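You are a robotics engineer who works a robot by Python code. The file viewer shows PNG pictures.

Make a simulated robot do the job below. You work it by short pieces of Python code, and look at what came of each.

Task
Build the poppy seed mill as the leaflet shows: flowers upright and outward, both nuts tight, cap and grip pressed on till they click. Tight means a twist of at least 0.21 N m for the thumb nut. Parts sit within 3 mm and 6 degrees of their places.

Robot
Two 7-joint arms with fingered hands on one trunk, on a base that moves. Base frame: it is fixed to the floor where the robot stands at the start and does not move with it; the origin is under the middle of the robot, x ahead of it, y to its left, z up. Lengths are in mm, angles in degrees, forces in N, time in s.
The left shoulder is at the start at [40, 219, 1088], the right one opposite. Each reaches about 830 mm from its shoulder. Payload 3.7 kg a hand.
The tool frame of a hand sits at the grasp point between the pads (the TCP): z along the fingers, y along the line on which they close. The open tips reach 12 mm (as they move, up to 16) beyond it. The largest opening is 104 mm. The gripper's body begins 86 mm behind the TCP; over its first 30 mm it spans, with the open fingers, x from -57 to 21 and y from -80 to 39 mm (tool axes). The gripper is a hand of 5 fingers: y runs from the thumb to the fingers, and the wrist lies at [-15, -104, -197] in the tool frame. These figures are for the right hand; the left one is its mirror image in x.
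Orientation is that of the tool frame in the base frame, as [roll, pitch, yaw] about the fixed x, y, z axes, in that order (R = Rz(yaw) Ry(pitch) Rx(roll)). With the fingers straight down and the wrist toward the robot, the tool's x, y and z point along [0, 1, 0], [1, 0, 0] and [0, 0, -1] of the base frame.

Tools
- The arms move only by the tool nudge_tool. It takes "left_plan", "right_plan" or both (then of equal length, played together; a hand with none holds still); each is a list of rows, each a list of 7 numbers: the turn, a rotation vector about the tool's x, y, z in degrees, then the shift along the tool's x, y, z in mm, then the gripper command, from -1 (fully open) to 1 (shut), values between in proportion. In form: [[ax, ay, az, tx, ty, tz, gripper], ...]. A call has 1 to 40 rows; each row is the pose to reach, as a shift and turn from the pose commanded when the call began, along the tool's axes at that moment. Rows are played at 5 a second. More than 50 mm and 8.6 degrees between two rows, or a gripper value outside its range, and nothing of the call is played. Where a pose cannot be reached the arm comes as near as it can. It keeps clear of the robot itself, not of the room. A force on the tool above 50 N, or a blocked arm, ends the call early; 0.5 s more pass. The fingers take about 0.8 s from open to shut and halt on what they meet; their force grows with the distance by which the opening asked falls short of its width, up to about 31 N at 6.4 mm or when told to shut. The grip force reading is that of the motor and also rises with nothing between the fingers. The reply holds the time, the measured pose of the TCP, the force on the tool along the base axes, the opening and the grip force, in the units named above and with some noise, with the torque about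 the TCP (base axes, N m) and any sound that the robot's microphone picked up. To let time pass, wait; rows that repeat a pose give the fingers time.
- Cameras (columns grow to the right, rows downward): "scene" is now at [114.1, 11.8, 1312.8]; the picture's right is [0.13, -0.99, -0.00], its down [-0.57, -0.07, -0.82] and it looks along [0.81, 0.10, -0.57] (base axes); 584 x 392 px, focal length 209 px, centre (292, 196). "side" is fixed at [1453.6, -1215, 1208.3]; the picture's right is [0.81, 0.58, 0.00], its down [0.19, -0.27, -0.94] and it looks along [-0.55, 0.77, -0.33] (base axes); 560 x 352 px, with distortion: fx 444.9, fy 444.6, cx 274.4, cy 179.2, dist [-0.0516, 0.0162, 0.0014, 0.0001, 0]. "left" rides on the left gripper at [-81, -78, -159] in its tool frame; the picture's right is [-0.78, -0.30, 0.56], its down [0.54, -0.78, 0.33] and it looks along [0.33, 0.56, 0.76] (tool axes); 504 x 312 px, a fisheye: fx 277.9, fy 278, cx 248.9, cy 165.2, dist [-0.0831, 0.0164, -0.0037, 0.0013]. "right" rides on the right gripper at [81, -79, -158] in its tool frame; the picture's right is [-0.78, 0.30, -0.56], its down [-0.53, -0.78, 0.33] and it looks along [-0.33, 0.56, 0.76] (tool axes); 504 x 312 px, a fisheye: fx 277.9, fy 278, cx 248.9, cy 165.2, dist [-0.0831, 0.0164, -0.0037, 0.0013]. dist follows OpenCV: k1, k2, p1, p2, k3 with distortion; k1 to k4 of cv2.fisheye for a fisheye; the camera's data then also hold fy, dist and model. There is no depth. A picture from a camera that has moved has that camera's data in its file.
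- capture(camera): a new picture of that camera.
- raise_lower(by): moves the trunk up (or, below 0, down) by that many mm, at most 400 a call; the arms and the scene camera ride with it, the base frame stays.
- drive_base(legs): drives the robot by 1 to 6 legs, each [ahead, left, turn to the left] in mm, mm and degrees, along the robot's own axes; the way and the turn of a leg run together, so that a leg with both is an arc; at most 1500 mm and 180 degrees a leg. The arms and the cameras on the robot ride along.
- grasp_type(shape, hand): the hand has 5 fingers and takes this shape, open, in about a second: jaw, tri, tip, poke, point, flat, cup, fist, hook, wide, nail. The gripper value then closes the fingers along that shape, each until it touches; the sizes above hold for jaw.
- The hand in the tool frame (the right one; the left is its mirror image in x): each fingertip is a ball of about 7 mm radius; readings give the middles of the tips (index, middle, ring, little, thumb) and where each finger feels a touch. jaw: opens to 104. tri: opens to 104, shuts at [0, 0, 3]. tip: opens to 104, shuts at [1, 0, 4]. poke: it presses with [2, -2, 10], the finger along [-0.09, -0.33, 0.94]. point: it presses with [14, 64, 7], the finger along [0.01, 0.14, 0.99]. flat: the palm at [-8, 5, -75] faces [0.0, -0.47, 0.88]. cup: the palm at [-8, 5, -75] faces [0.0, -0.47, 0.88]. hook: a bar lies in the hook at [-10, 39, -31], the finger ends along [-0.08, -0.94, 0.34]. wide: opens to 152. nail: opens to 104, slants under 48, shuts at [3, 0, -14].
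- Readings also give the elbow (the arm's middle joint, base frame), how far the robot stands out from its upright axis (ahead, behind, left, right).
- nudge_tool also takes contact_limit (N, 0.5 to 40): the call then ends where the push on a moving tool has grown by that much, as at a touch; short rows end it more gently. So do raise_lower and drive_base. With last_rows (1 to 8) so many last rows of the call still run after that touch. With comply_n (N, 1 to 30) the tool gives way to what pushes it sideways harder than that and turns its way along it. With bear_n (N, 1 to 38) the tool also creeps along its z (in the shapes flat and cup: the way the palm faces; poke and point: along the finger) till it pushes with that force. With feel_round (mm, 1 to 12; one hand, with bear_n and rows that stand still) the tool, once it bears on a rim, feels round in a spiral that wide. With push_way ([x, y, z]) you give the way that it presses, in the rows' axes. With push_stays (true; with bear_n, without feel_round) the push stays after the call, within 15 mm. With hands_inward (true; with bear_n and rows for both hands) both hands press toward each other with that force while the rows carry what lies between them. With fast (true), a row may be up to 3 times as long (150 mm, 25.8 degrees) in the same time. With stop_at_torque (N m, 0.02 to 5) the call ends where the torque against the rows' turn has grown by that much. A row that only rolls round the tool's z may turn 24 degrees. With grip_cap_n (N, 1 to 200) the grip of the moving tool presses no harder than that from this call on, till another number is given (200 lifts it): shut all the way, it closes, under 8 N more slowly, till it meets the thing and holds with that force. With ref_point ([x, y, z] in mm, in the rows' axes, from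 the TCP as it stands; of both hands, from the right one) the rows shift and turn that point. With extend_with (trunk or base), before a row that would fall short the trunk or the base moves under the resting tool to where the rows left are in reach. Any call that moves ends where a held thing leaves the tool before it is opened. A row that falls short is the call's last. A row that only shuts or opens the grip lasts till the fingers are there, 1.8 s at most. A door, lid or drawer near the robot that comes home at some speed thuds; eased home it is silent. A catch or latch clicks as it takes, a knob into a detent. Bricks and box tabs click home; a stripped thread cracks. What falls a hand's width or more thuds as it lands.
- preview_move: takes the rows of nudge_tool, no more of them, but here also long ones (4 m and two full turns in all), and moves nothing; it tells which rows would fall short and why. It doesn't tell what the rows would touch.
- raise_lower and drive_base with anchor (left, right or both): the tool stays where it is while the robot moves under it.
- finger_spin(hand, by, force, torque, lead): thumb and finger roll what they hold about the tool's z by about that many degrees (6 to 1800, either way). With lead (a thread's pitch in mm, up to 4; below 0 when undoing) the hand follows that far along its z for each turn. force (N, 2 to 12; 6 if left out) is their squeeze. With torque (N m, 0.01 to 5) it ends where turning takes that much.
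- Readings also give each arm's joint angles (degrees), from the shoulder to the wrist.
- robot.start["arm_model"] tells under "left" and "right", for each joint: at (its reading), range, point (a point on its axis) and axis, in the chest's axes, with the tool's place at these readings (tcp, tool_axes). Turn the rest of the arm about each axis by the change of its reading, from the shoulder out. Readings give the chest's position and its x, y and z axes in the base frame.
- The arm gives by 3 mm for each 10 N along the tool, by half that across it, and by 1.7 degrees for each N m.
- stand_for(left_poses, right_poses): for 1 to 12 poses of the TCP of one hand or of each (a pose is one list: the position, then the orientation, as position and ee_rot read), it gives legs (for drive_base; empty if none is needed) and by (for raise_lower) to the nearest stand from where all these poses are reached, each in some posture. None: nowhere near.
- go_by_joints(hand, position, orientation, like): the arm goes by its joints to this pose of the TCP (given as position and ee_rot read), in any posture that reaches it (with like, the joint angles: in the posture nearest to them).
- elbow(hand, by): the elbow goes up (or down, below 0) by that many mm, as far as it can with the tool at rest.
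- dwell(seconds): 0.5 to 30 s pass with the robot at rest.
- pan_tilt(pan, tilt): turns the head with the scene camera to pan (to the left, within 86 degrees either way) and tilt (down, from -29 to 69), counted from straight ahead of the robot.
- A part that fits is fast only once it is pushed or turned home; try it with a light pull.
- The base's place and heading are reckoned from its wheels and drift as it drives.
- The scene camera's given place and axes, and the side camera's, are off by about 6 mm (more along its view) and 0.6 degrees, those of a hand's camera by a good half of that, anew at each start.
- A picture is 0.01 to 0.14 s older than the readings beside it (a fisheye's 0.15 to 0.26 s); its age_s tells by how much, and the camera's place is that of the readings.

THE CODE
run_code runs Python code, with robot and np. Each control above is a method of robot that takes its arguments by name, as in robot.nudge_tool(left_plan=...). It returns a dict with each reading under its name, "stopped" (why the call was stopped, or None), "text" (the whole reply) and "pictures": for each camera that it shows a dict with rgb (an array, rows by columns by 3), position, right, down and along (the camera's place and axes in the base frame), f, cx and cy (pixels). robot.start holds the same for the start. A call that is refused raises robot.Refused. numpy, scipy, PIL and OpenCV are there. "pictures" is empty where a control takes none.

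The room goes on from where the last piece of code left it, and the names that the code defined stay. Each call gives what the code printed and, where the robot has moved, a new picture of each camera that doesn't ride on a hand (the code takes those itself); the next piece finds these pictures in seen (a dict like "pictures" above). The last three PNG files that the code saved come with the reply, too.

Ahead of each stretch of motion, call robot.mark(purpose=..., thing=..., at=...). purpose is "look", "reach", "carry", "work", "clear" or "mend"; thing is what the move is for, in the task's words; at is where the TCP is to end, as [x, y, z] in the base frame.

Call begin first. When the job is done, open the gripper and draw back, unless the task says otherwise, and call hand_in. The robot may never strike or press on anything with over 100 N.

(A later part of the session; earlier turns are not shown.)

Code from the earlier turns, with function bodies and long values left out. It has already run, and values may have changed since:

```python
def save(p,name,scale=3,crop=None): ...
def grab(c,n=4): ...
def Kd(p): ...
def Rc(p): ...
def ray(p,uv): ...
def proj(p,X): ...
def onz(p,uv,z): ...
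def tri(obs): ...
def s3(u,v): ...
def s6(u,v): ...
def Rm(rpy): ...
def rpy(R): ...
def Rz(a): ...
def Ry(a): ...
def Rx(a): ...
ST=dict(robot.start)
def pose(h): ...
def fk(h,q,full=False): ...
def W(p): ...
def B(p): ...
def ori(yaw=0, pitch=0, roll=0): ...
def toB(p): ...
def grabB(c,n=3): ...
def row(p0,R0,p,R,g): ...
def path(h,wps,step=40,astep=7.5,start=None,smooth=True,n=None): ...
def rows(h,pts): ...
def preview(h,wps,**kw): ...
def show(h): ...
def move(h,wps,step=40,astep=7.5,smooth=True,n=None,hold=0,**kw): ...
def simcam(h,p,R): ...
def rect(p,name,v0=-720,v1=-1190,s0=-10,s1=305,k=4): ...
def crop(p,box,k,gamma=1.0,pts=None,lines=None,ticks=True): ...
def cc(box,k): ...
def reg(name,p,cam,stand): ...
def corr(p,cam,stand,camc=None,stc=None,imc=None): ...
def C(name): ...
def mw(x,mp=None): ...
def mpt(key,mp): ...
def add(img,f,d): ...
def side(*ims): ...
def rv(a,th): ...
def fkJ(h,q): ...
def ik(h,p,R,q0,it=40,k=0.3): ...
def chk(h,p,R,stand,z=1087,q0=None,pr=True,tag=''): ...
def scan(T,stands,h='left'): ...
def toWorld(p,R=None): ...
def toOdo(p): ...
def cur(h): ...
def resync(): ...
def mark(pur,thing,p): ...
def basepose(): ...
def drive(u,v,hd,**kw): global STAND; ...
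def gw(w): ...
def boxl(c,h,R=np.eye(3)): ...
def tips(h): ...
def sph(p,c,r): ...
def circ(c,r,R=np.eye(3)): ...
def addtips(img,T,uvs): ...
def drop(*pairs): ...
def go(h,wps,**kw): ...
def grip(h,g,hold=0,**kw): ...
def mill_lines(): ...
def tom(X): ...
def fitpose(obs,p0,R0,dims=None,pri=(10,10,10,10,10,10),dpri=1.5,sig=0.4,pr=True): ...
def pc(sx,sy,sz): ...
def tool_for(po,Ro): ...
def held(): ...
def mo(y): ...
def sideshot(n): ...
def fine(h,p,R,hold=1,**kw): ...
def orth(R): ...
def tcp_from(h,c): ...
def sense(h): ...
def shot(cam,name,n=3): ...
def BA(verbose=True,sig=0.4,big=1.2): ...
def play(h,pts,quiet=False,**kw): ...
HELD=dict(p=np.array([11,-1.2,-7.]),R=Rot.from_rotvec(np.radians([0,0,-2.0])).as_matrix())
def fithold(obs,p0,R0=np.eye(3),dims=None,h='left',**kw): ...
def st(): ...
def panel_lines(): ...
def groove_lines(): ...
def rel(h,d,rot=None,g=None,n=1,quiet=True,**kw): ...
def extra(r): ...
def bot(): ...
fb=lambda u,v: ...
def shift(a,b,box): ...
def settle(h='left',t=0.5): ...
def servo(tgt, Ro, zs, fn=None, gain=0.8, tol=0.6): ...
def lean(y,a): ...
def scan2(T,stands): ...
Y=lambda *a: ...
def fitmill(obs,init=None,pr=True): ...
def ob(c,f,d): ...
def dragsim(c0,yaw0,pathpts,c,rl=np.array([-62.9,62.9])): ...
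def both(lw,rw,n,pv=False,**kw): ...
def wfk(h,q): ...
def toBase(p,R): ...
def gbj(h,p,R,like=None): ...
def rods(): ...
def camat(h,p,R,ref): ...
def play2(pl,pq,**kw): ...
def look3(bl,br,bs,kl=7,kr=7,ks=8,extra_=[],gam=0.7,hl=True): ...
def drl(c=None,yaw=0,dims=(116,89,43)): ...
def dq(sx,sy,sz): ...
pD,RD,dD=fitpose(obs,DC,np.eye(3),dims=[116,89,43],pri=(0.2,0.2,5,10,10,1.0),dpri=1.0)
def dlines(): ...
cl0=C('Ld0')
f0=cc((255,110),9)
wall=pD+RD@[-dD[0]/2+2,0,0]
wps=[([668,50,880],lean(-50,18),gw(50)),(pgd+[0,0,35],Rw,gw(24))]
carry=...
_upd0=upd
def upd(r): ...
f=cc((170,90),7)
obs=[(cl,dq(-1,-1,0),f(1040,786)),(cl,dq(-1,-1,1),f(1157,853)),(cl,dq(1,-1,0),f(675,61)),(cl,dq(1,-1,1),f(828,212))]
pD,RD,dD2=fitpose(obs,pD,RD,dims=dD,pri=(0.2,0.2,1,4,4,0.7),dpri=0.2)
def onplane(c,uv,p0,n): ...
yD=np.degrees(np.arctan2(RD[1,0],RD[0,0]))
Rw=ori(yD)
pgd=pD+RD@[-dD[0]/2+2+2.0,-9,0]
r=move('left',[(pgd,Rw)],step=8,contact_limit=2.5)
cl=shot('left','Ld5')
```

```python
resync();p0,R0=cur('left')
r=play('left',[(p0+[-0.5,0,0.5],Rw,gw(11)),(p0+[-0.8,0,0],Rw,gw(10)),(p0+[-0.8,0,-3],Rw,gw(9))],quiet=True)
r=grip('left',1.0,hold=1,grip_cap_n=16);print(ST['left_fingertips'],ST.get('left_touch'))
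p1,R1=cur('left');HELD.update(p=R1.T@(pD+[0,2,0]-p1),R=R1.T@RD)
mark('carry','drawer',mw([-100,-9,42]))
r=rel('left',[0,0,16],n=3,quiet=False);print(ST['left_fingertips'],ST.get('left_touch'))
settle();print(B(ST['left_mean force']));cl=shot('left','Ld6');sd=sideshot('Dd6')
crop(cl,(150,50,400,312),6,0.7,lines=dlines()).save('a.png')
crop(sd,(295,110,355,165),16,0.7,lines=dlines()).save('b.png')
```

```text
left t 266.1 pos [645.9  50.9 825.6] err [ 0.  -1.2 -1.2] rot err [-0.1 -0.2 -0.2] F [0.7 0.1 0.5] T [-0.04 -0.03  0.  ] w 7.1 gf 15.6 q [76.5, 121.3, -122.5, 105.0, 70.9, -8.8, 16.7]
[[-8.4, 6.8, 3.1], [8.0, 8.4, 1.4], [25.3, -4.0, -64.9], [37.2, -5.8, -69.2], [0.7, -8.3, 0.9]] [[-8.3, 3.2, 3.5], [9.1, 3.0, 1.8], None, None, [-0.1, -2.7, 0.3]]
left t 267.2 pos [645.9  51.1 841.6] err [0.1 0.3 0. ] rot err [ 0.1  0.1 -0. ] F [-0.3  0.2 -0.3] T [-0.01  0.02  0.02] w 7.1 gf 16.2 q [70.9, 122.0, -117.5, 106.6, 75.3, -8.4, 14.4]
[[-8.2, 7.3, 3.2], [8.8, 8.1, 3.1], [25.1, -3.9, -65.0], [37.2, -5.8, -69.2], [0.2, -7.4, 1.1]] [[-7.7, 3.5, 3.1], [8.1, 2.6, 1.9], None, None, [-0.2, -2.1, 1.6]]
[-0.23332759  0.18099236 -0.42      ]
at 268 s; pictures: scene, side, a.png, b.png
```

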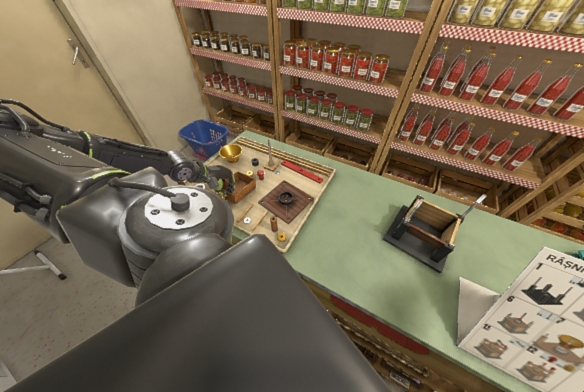

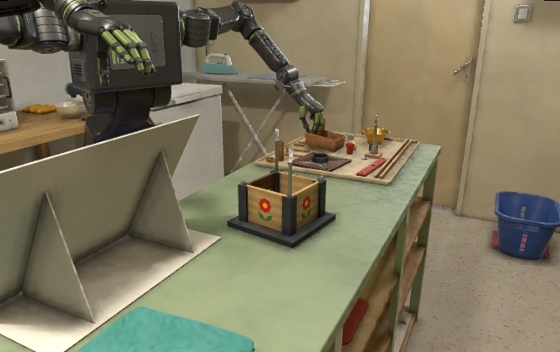

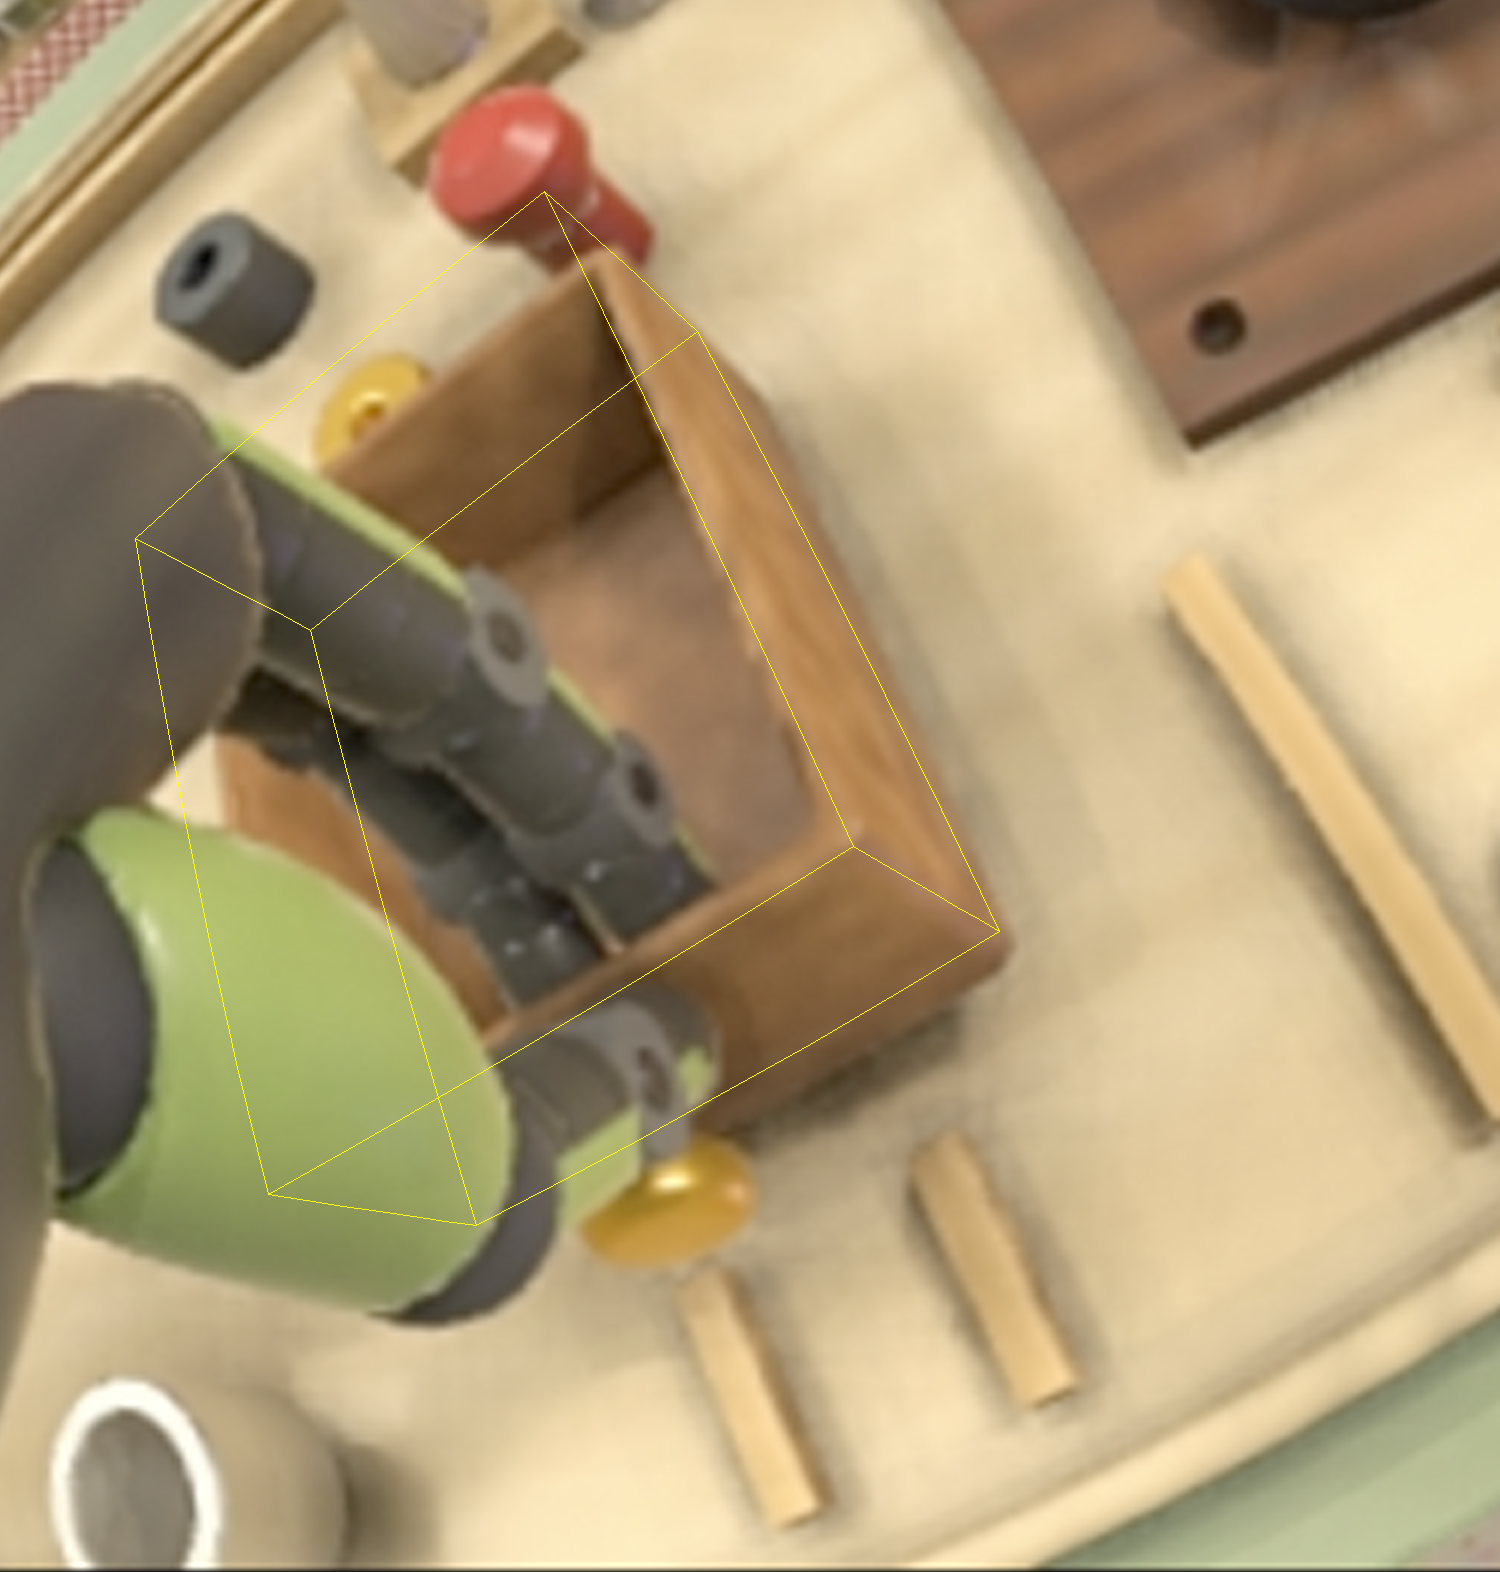

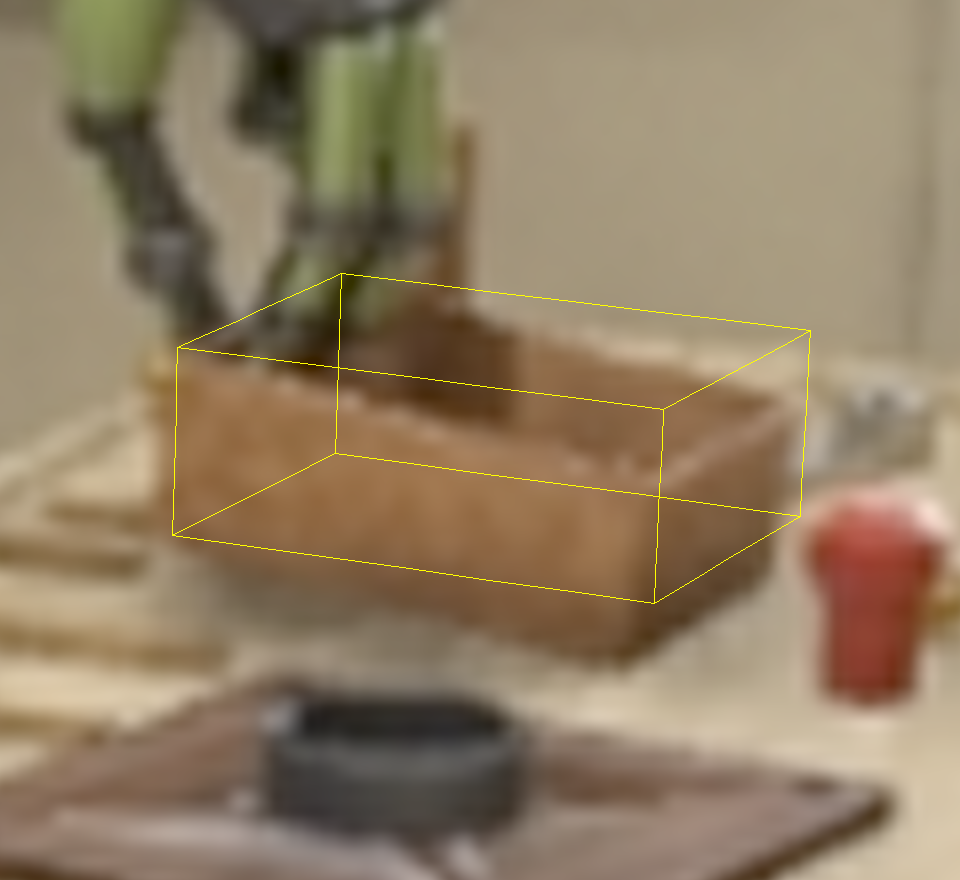

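```python
resync();p0,R0=cur('left')
r=move('left',[(p0+[0,0,2],Rz(yD)@lean(0,10),1.0),(p0+[0,0,22],Rz(yD)@lean(0,12),1.0)],n=6,grip_cap_n=26)
print(ST['left_fingertips'],ST.get('left_touch'))
settle();print(B(ST['left_mean force']));cl=shot('left','Ld7');sd=sideshot('Dd7')
crop(cl,(150,50,400,312),6,0.7,lines=dlines()).save('a.png')
crop(sd,(295,105,355,160),16,0.7,lines=dlines()).save('b.png')
```

```text
left t 272.2 pos [645.9  50.6 862.8] err [-0.  -0.4 -0.5] rot err [ 0.3 -0.1  0.1] F [ 0.3 -0.5 -0.8] T [-0.04  0.06  0.03] w 2.0 gf 26.4 q [82.9, 131.9, -123.7, 110.2, 64.5, -2.9, 15.5]
[[-13.6, 4.6, 3.5], [12.8, 7.9, 4.1], [25.1, -3.9, -65.0], [37.2, -5.8, -69.2], [2.0, -6.9, 0.0]] [[-12.5, 0.6, 1.7], [13.8, 3.6, 2.3], None, None, [1.0, -2.5, 2.9]]
[-0.25655426 -0.13957046 -1.28      ]
at 273 s; pictures: scene, side, a.png, b.png
```

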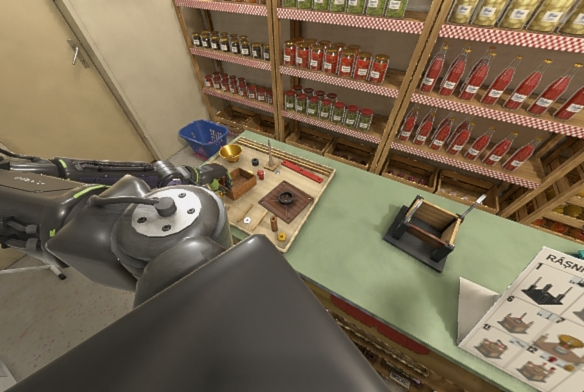

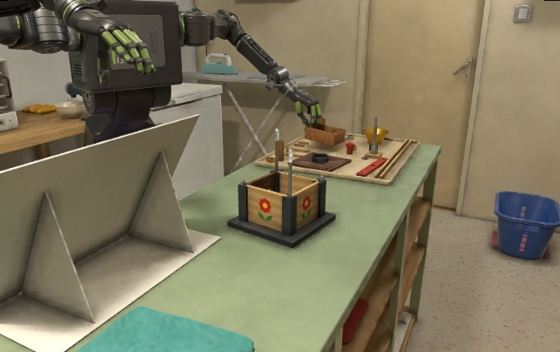

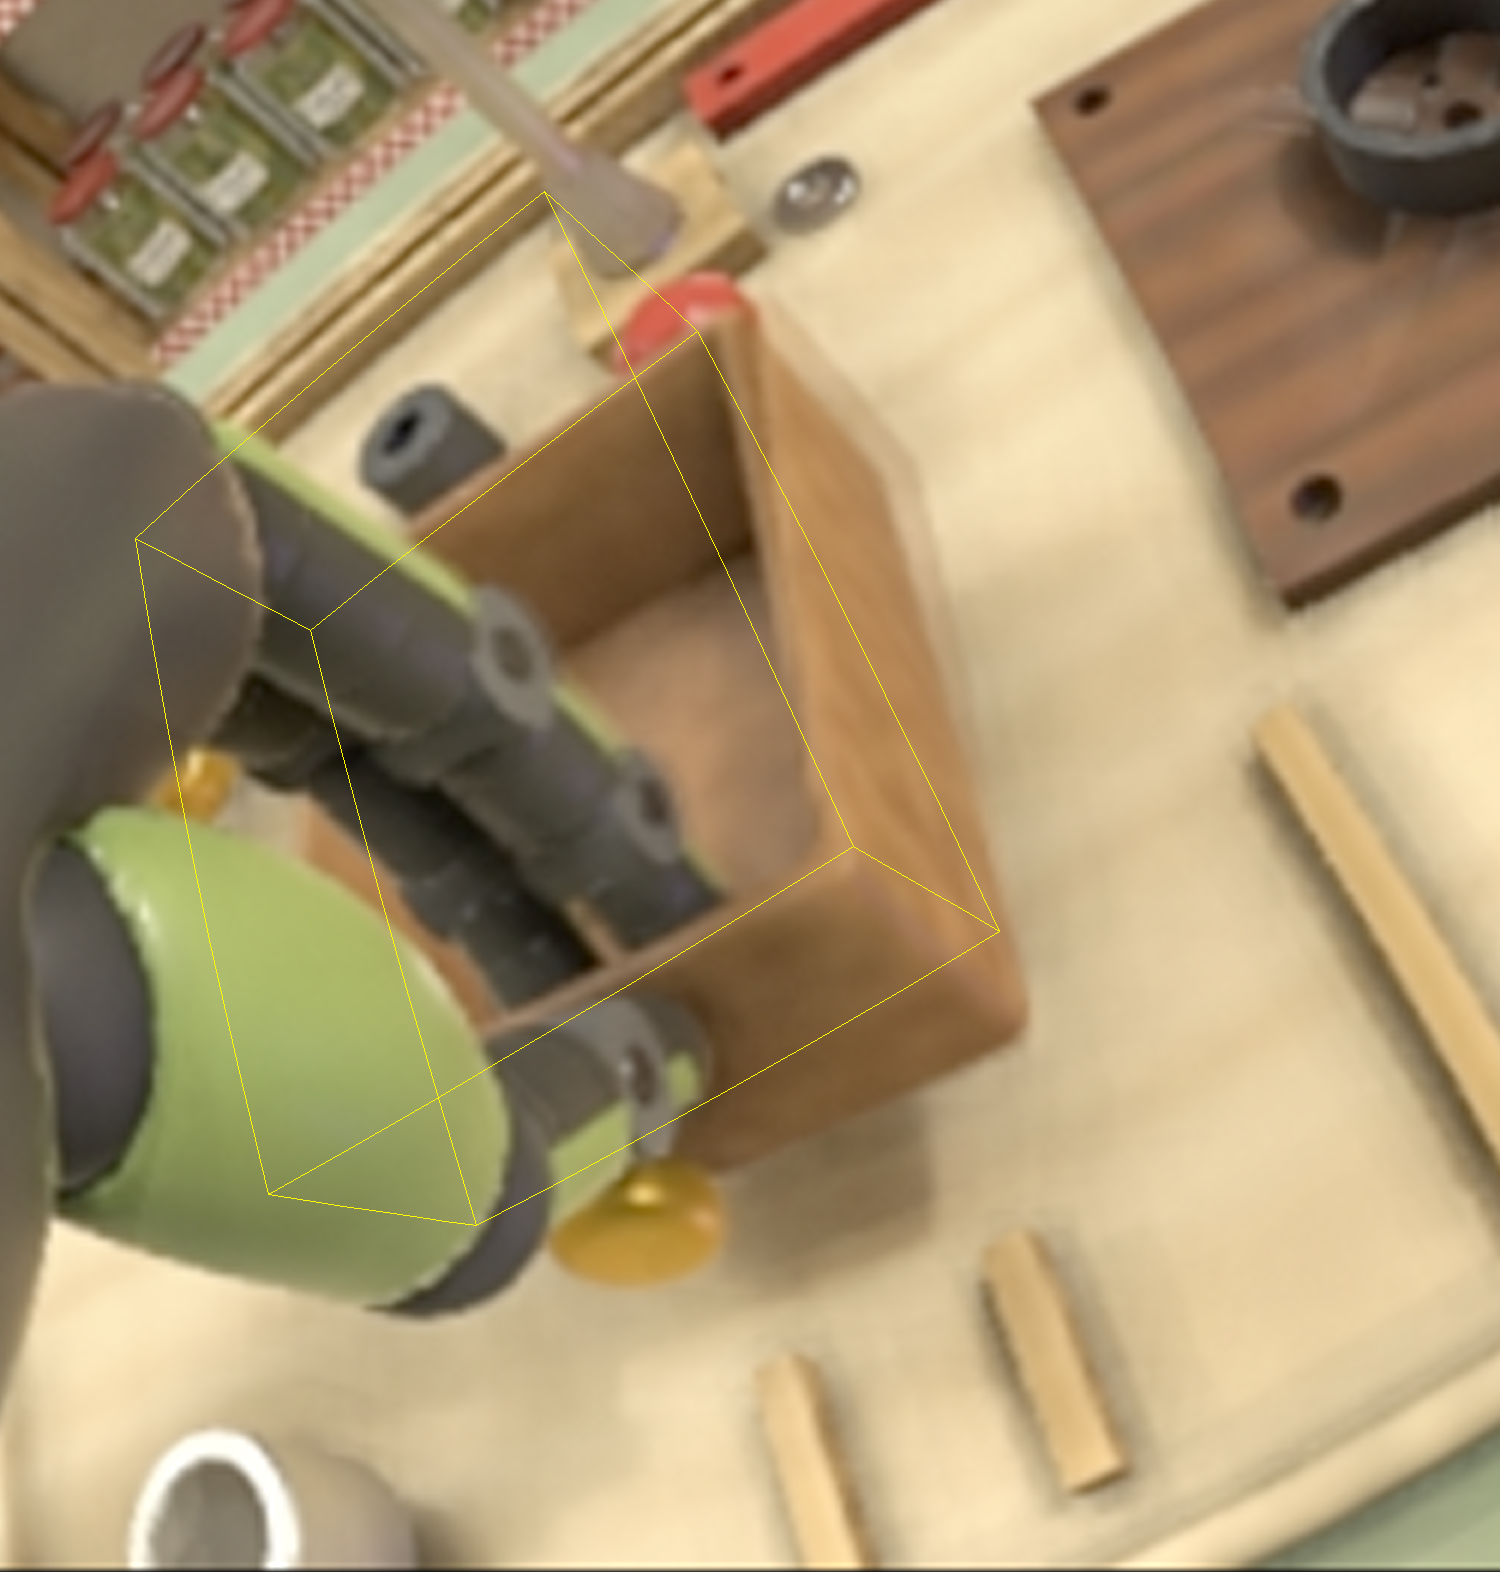

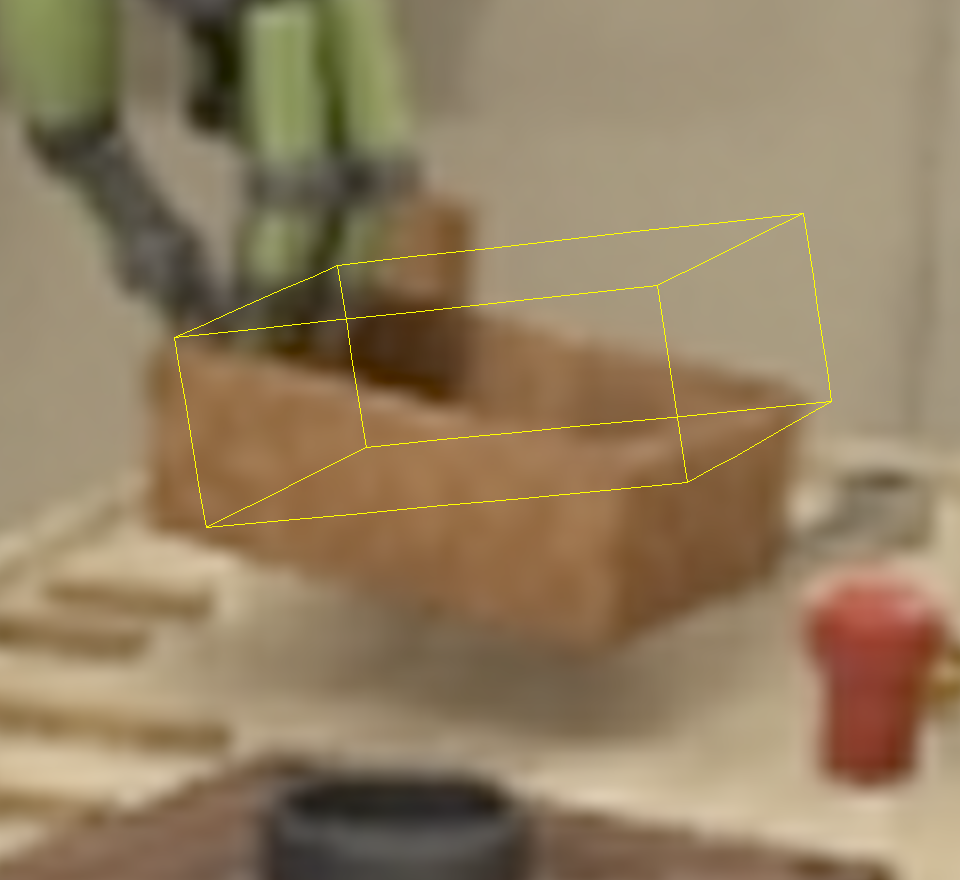

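```python
c1=shot('left','Ld8',1);t1=ST['t'];settle(t=1.0);c2=shot('left','Ld9',1);print(t1,ST['t'],ST['left_fingertips'],ST.get('left_touch'),ST['left_grip_width'],ST['left_gripper_force'])
side(crop(c1,(220,80,340,270),8,0.7),crop(c2,(220,80,340,270),8,0.7)).save('a.png')
sd=sideshot('Dd9');crop(sd,(295,105,355,160),16,0.7).save('b.png')
```

```text
272.9 276.6 [[-8.9, 7.1, 3.6], [13.1, 4.4, 2.8], [25.1, -3.9, -65.0], [37.2, -5.8, -69.2], [-3.6, -7.5, 0.3]] [[-8.5, 3.3, 3.7], [12.8, 1.4, 1.6], None, None, [-2.1, -3.1, 2.5]] 3.4 25.6
at 279 s; pictures: scene, side, a.png, b.png
```

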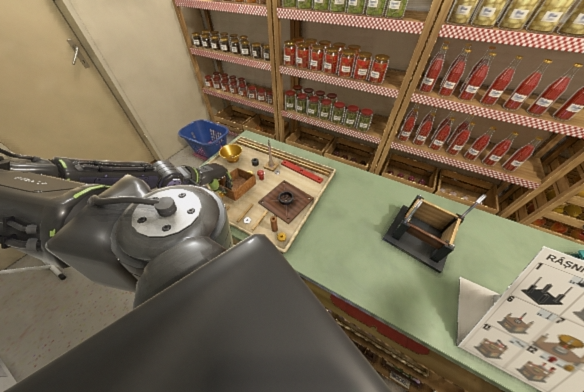

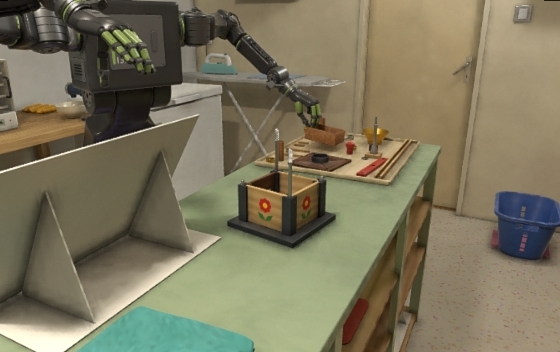

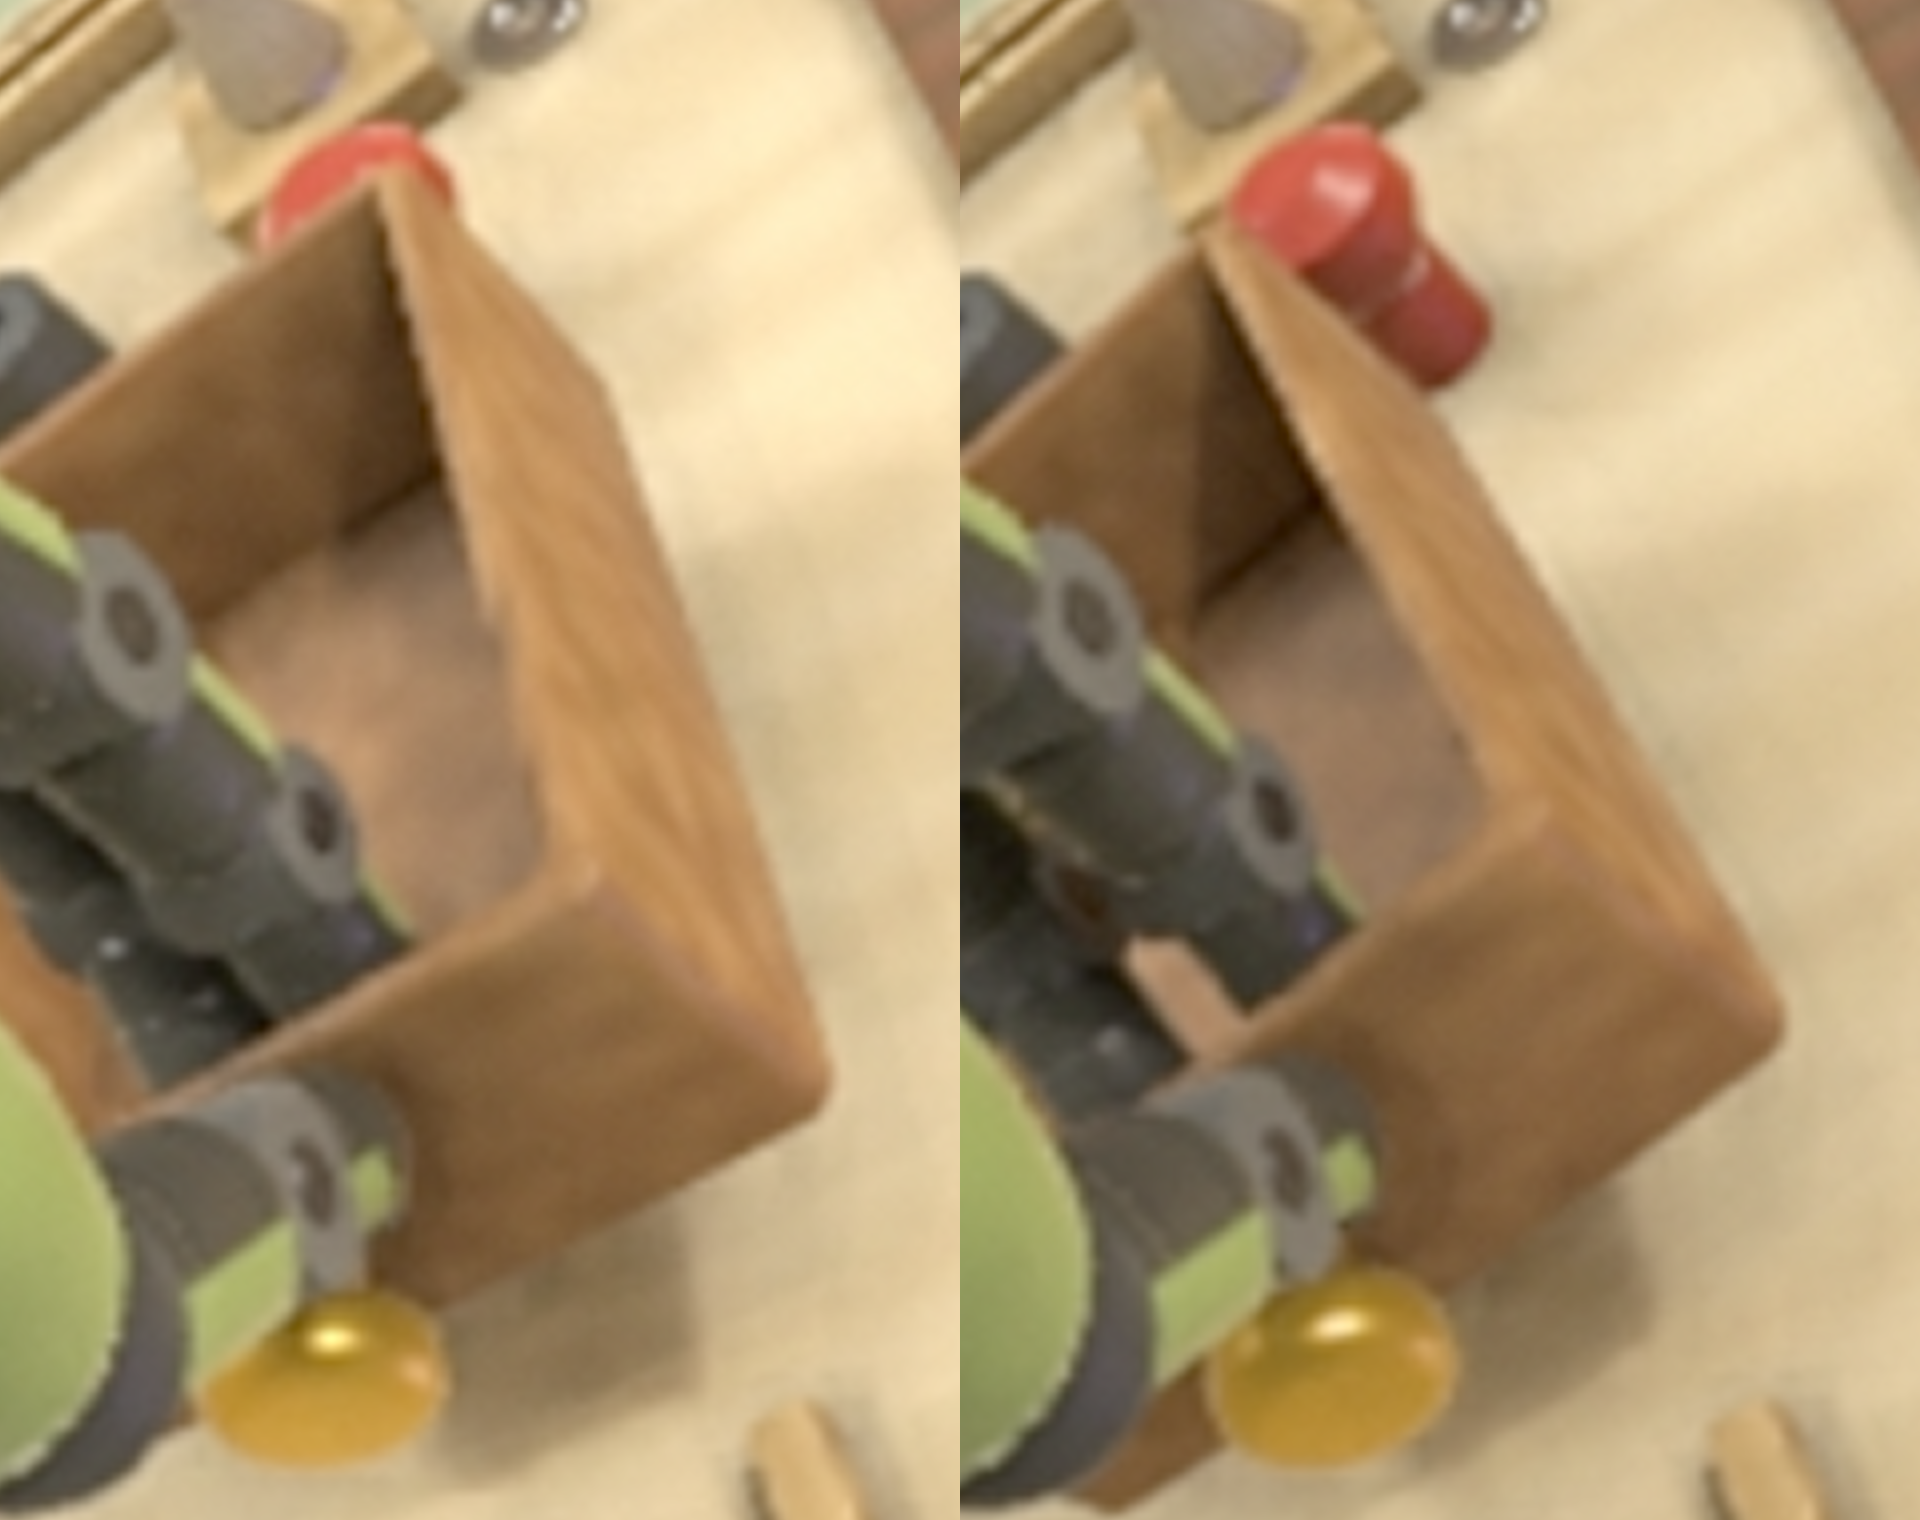

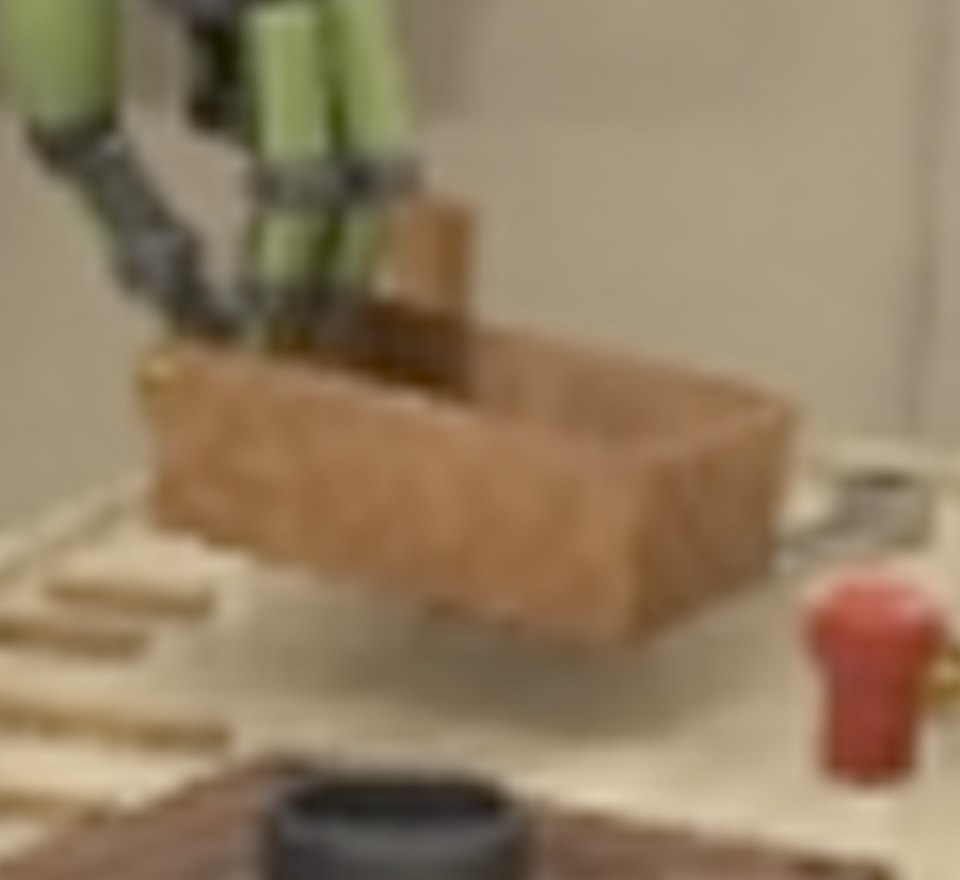

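```python
r=grip('left',1.0,hold=3,grip_cap_n=17);print(ST['left_fingertips'],ST.get('left_touch'))
settle(t=0.8);c1=shot('left','Ld10',1);t1=ST['t'];settle(t=1.0);c2=shot('left','Ld11',1);print(t1,ST['t'],ST['left_fingertips'],ST.get('left_touch'),ST['left_grip_width'],ST['left_gripper_force'],B(ST['left_mean force']))
side(crop(c1,(220,80,340,270),8,0.7),crop(c2,(220,80,340,270),8,0.7)).save('a.png')
sd=sideshot('Dd11');crop(sd,(295,105,355,160),16,0.7).save('b.png')
```

```text
left t 282.1 pos [645.8  50.6 862.8] err [-0.1 -0.5 -0.5] rot err [ 0.3 -0.1  0.2] F [-0.7  0.4 -0.9] T [0.02 0.06 0.01] w 2.8 gf 16.9 q [83.0, 131.9, -123.7, 110.2, 64.5, -3.0, 15.5]
[[-8.0, 5.4, 3.1], [8.6, 9.3, 3.9], [25.1, -3.9, -65.0], [37.2, -5.8, -69.2], [3.9, -7.2, 0.3]] [[-7.0, 0.9, 0.9], [8.9, 5.6, 2.7], None, None, [3.7, -2.1, 3.3]]
283.0 284.2 [[-8.8, 7.9, 4.4], [8.4, 6.4, 2.6], [25.1, -3.9, -65.0], [37.2, -5.8, -69.2], [-4.4, -8.3, 2.1]] [[-9.7, 3.6, 3.5], [7.4, 0.8, 1.4], None, None, [-2.8, -2.7, 3.6]] 2.6 17.5 [ 0.07234094  0.00817238 -1.04      ]
at 286 s; pictures: scene, side, a.png, b.png
```

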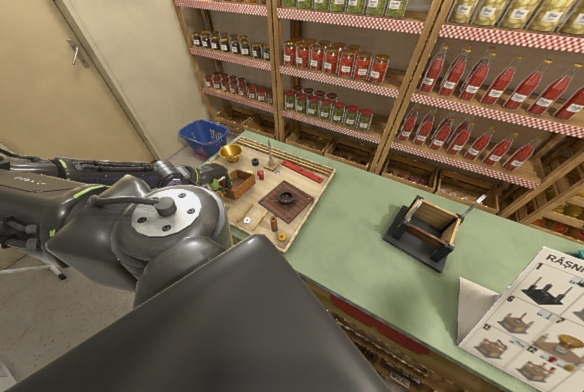

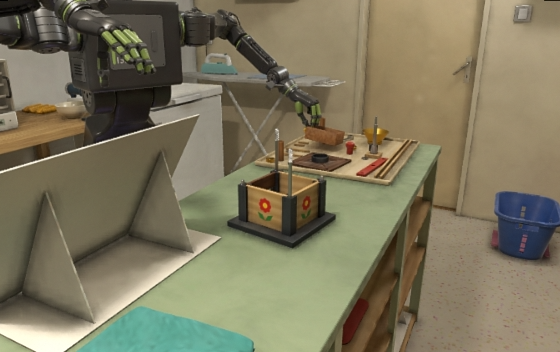

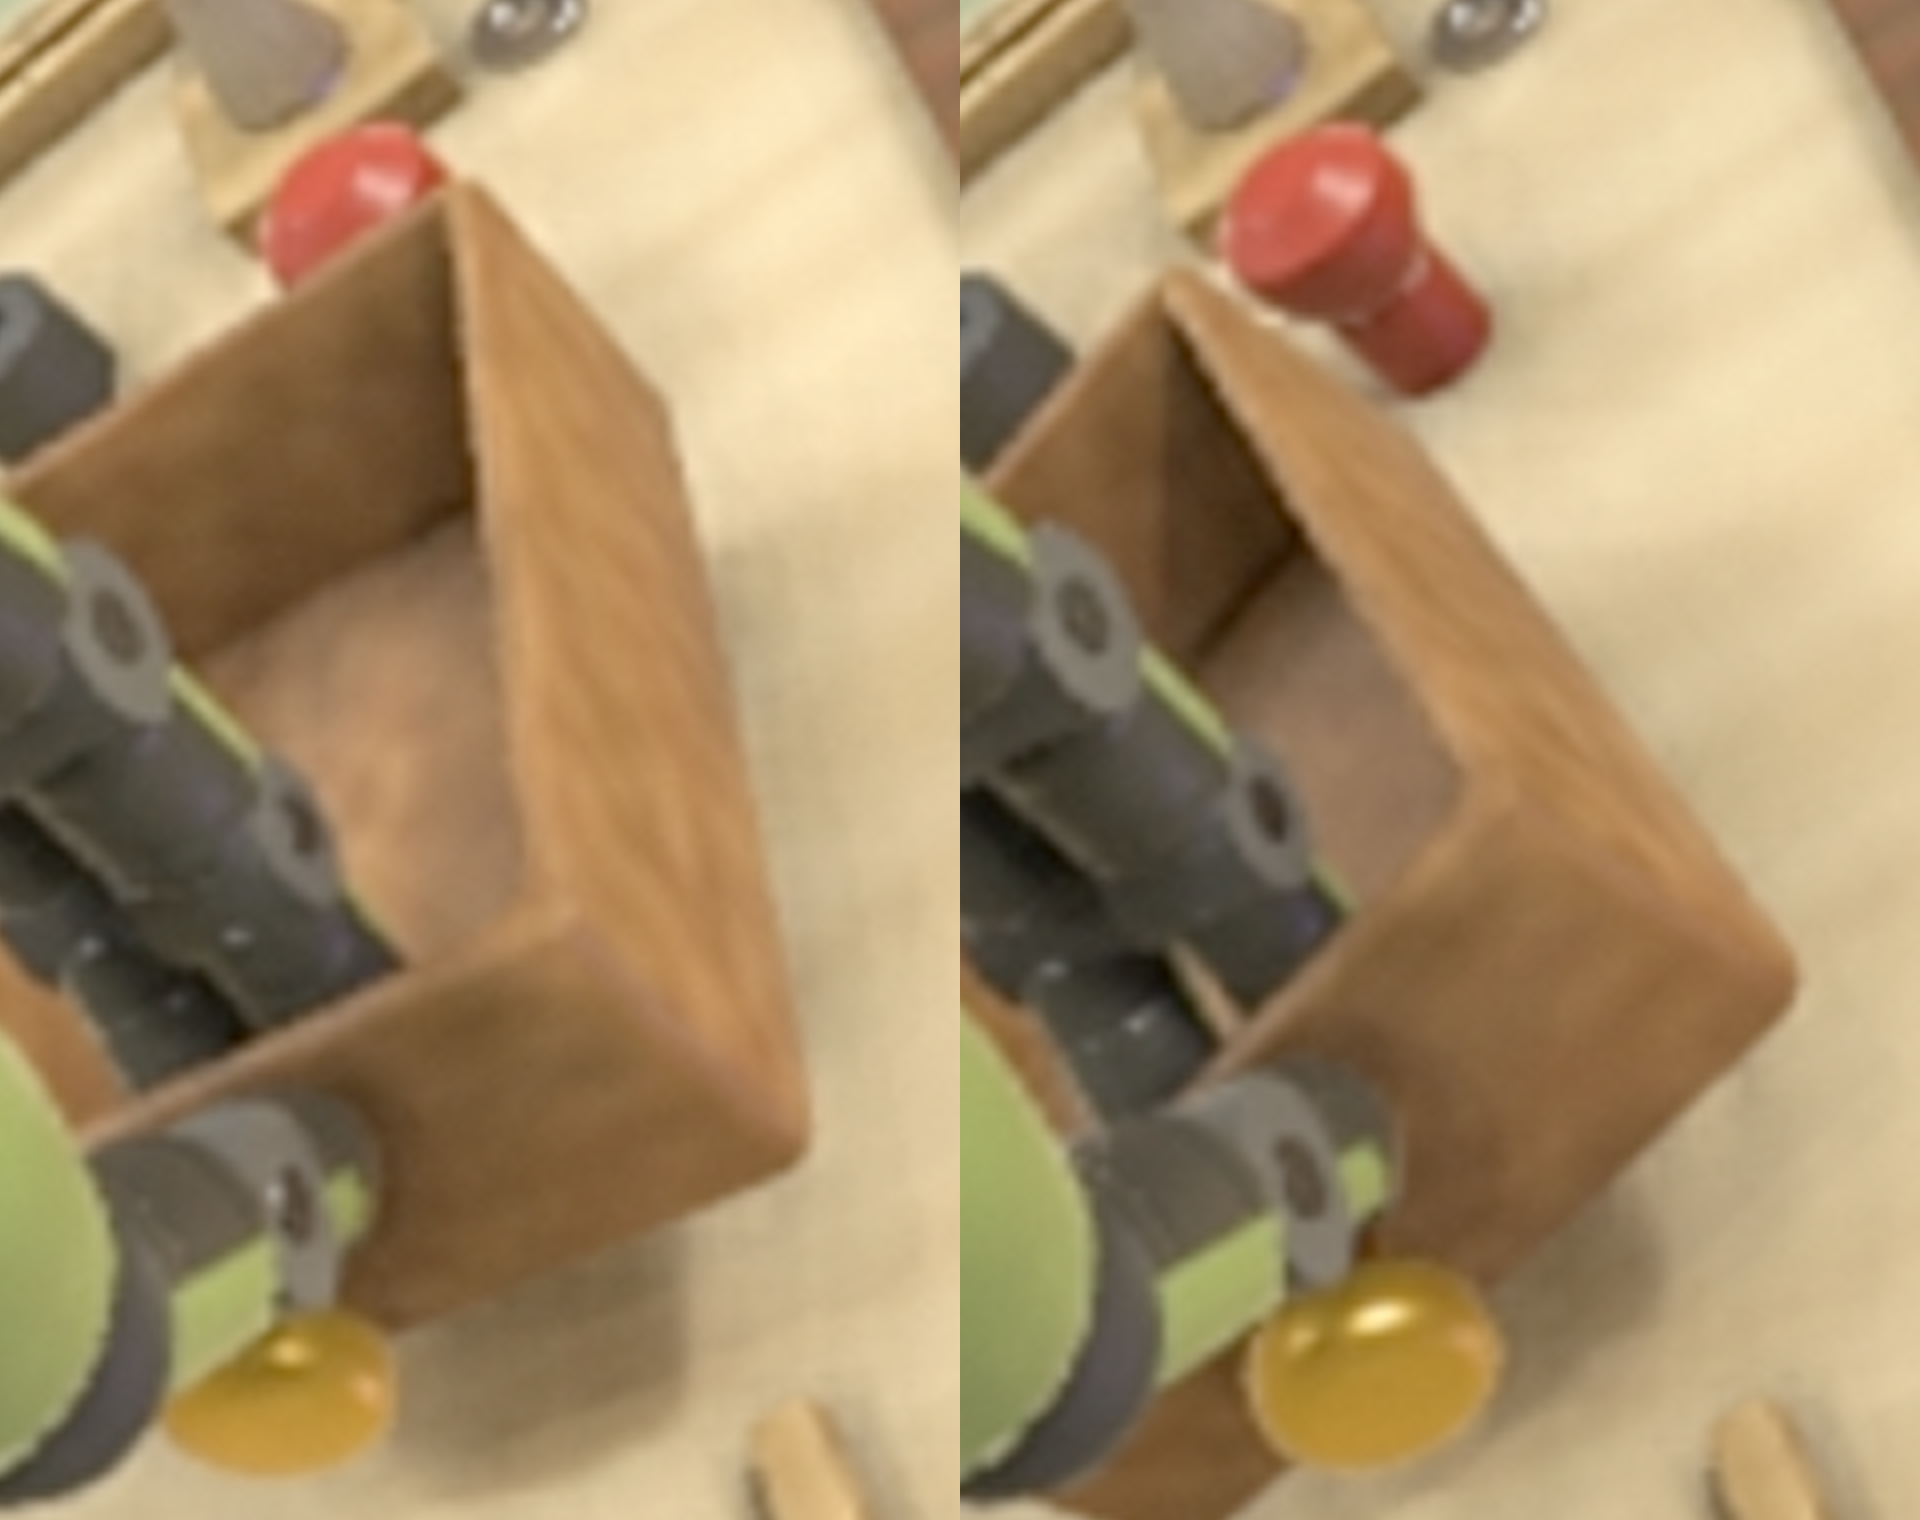

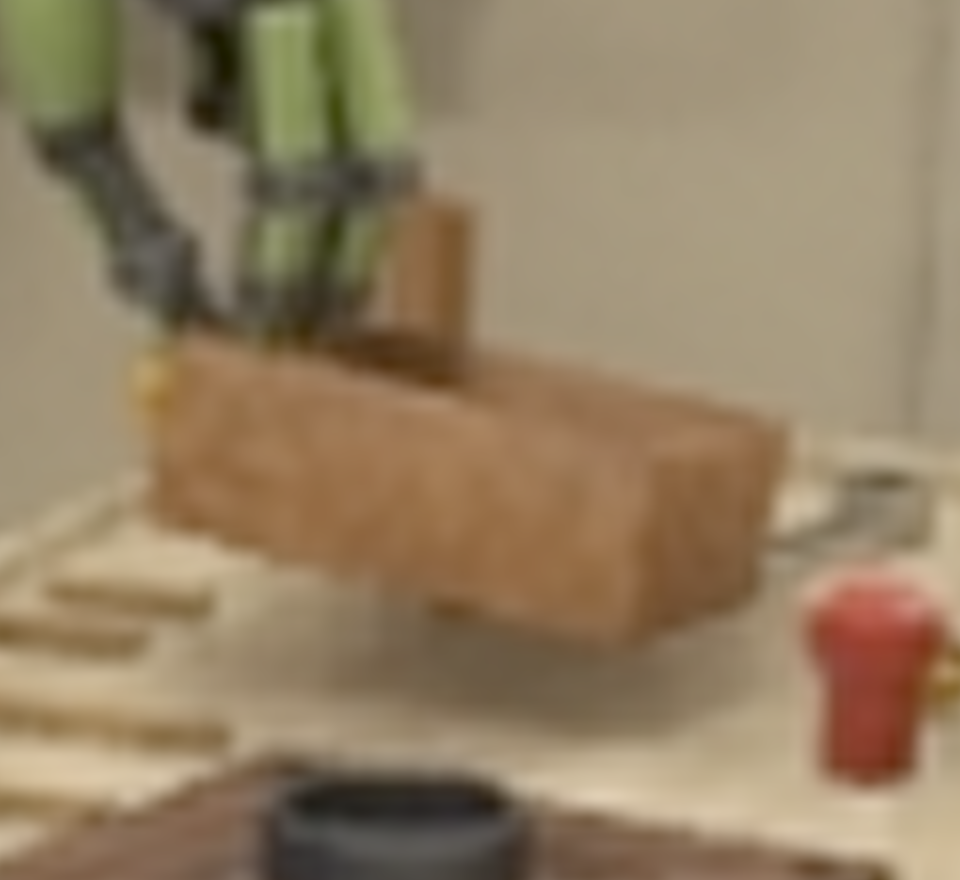

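```python
r=grip('left',1.0,hold=4,grip_cap_n=12);print(ST['left_fingertips'],ST.get('left_touch'))
ims=[]
for i in range(4):
    settle(t=0.5);c1=shot('left','Ld12',1);ims.append(crop(c1,(220,80,340,270),4,0.7));print(ST['t'],ST['left_fingertips'],ST['left_grip_width'],B(ST['left_mean force']).round(1))
side(*ims).save('a.png')
sd=sideshot('Dd11');crop(sd,(295,105,355,160),16,0.7).save('b.png')
```

```text
left t 289.6 pos [645.8  50.5 862.8] err [-0.1 -0.6 -0.6] rot err [ 0.3 -0.1  0.1] F [ 0.  -0.3 -1.3] T [-0.02  0.04  0.01] w 4.4 gf 12.3 q [82.9, 131.8, -123.7, 110.2, 64.5, -2.9, 15.5]
[[-8.1, 6.9, 4.0], [8.8, 8.9, 4.4], [25.1, -3.9, -65.0], [37.2, -5.8, -69.2], [0.1, -8.1, 2.3]] [[-8.3, 2.1, 2.0], [9.0, 2.9, 1.7], None, None, [0.1, -3.9, 5.1]]
290.2 [[-8.1, 6.9, 4.0], [8.8, 8.9, 4.4], [25.1, -3.9, -65.0], [37.2, -5.8, -69.2], [0.1, -8.1, 2.3]] 3.4 [ 0.4 -0.3 -1.1]
291.1 [[-8.1, 6.9, 4.0], [8.2, 7.9, 4.6], [25.1, -3.9, -65.0], [37.2, -5.8, -69.2], [0.1, -8.1, 2.3]] 3.5 [-0.3 -0.1 -0.9]
291.9 [[-8.1, 6.9, 4.0], [8.2, 7.9, 4.6], [25.1, -3.9, -65.0], [37.2, -5.8, -69.2], [0.1, -8.1, 2.3]] 3.5 [ 0.2  0.3 -0.8]
292.7 [[-8.1, 6.9, 4.0], [8.2, 7.9, 4.6], [25.1, -3.9, -65.0], [37.2, -5.8, -69.2], [0.1, -8.1, 2.3]] 3.2 [-0.1  0.2 -1. ]
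at 294 s; pictures: scene, side, a.png, b.png
```

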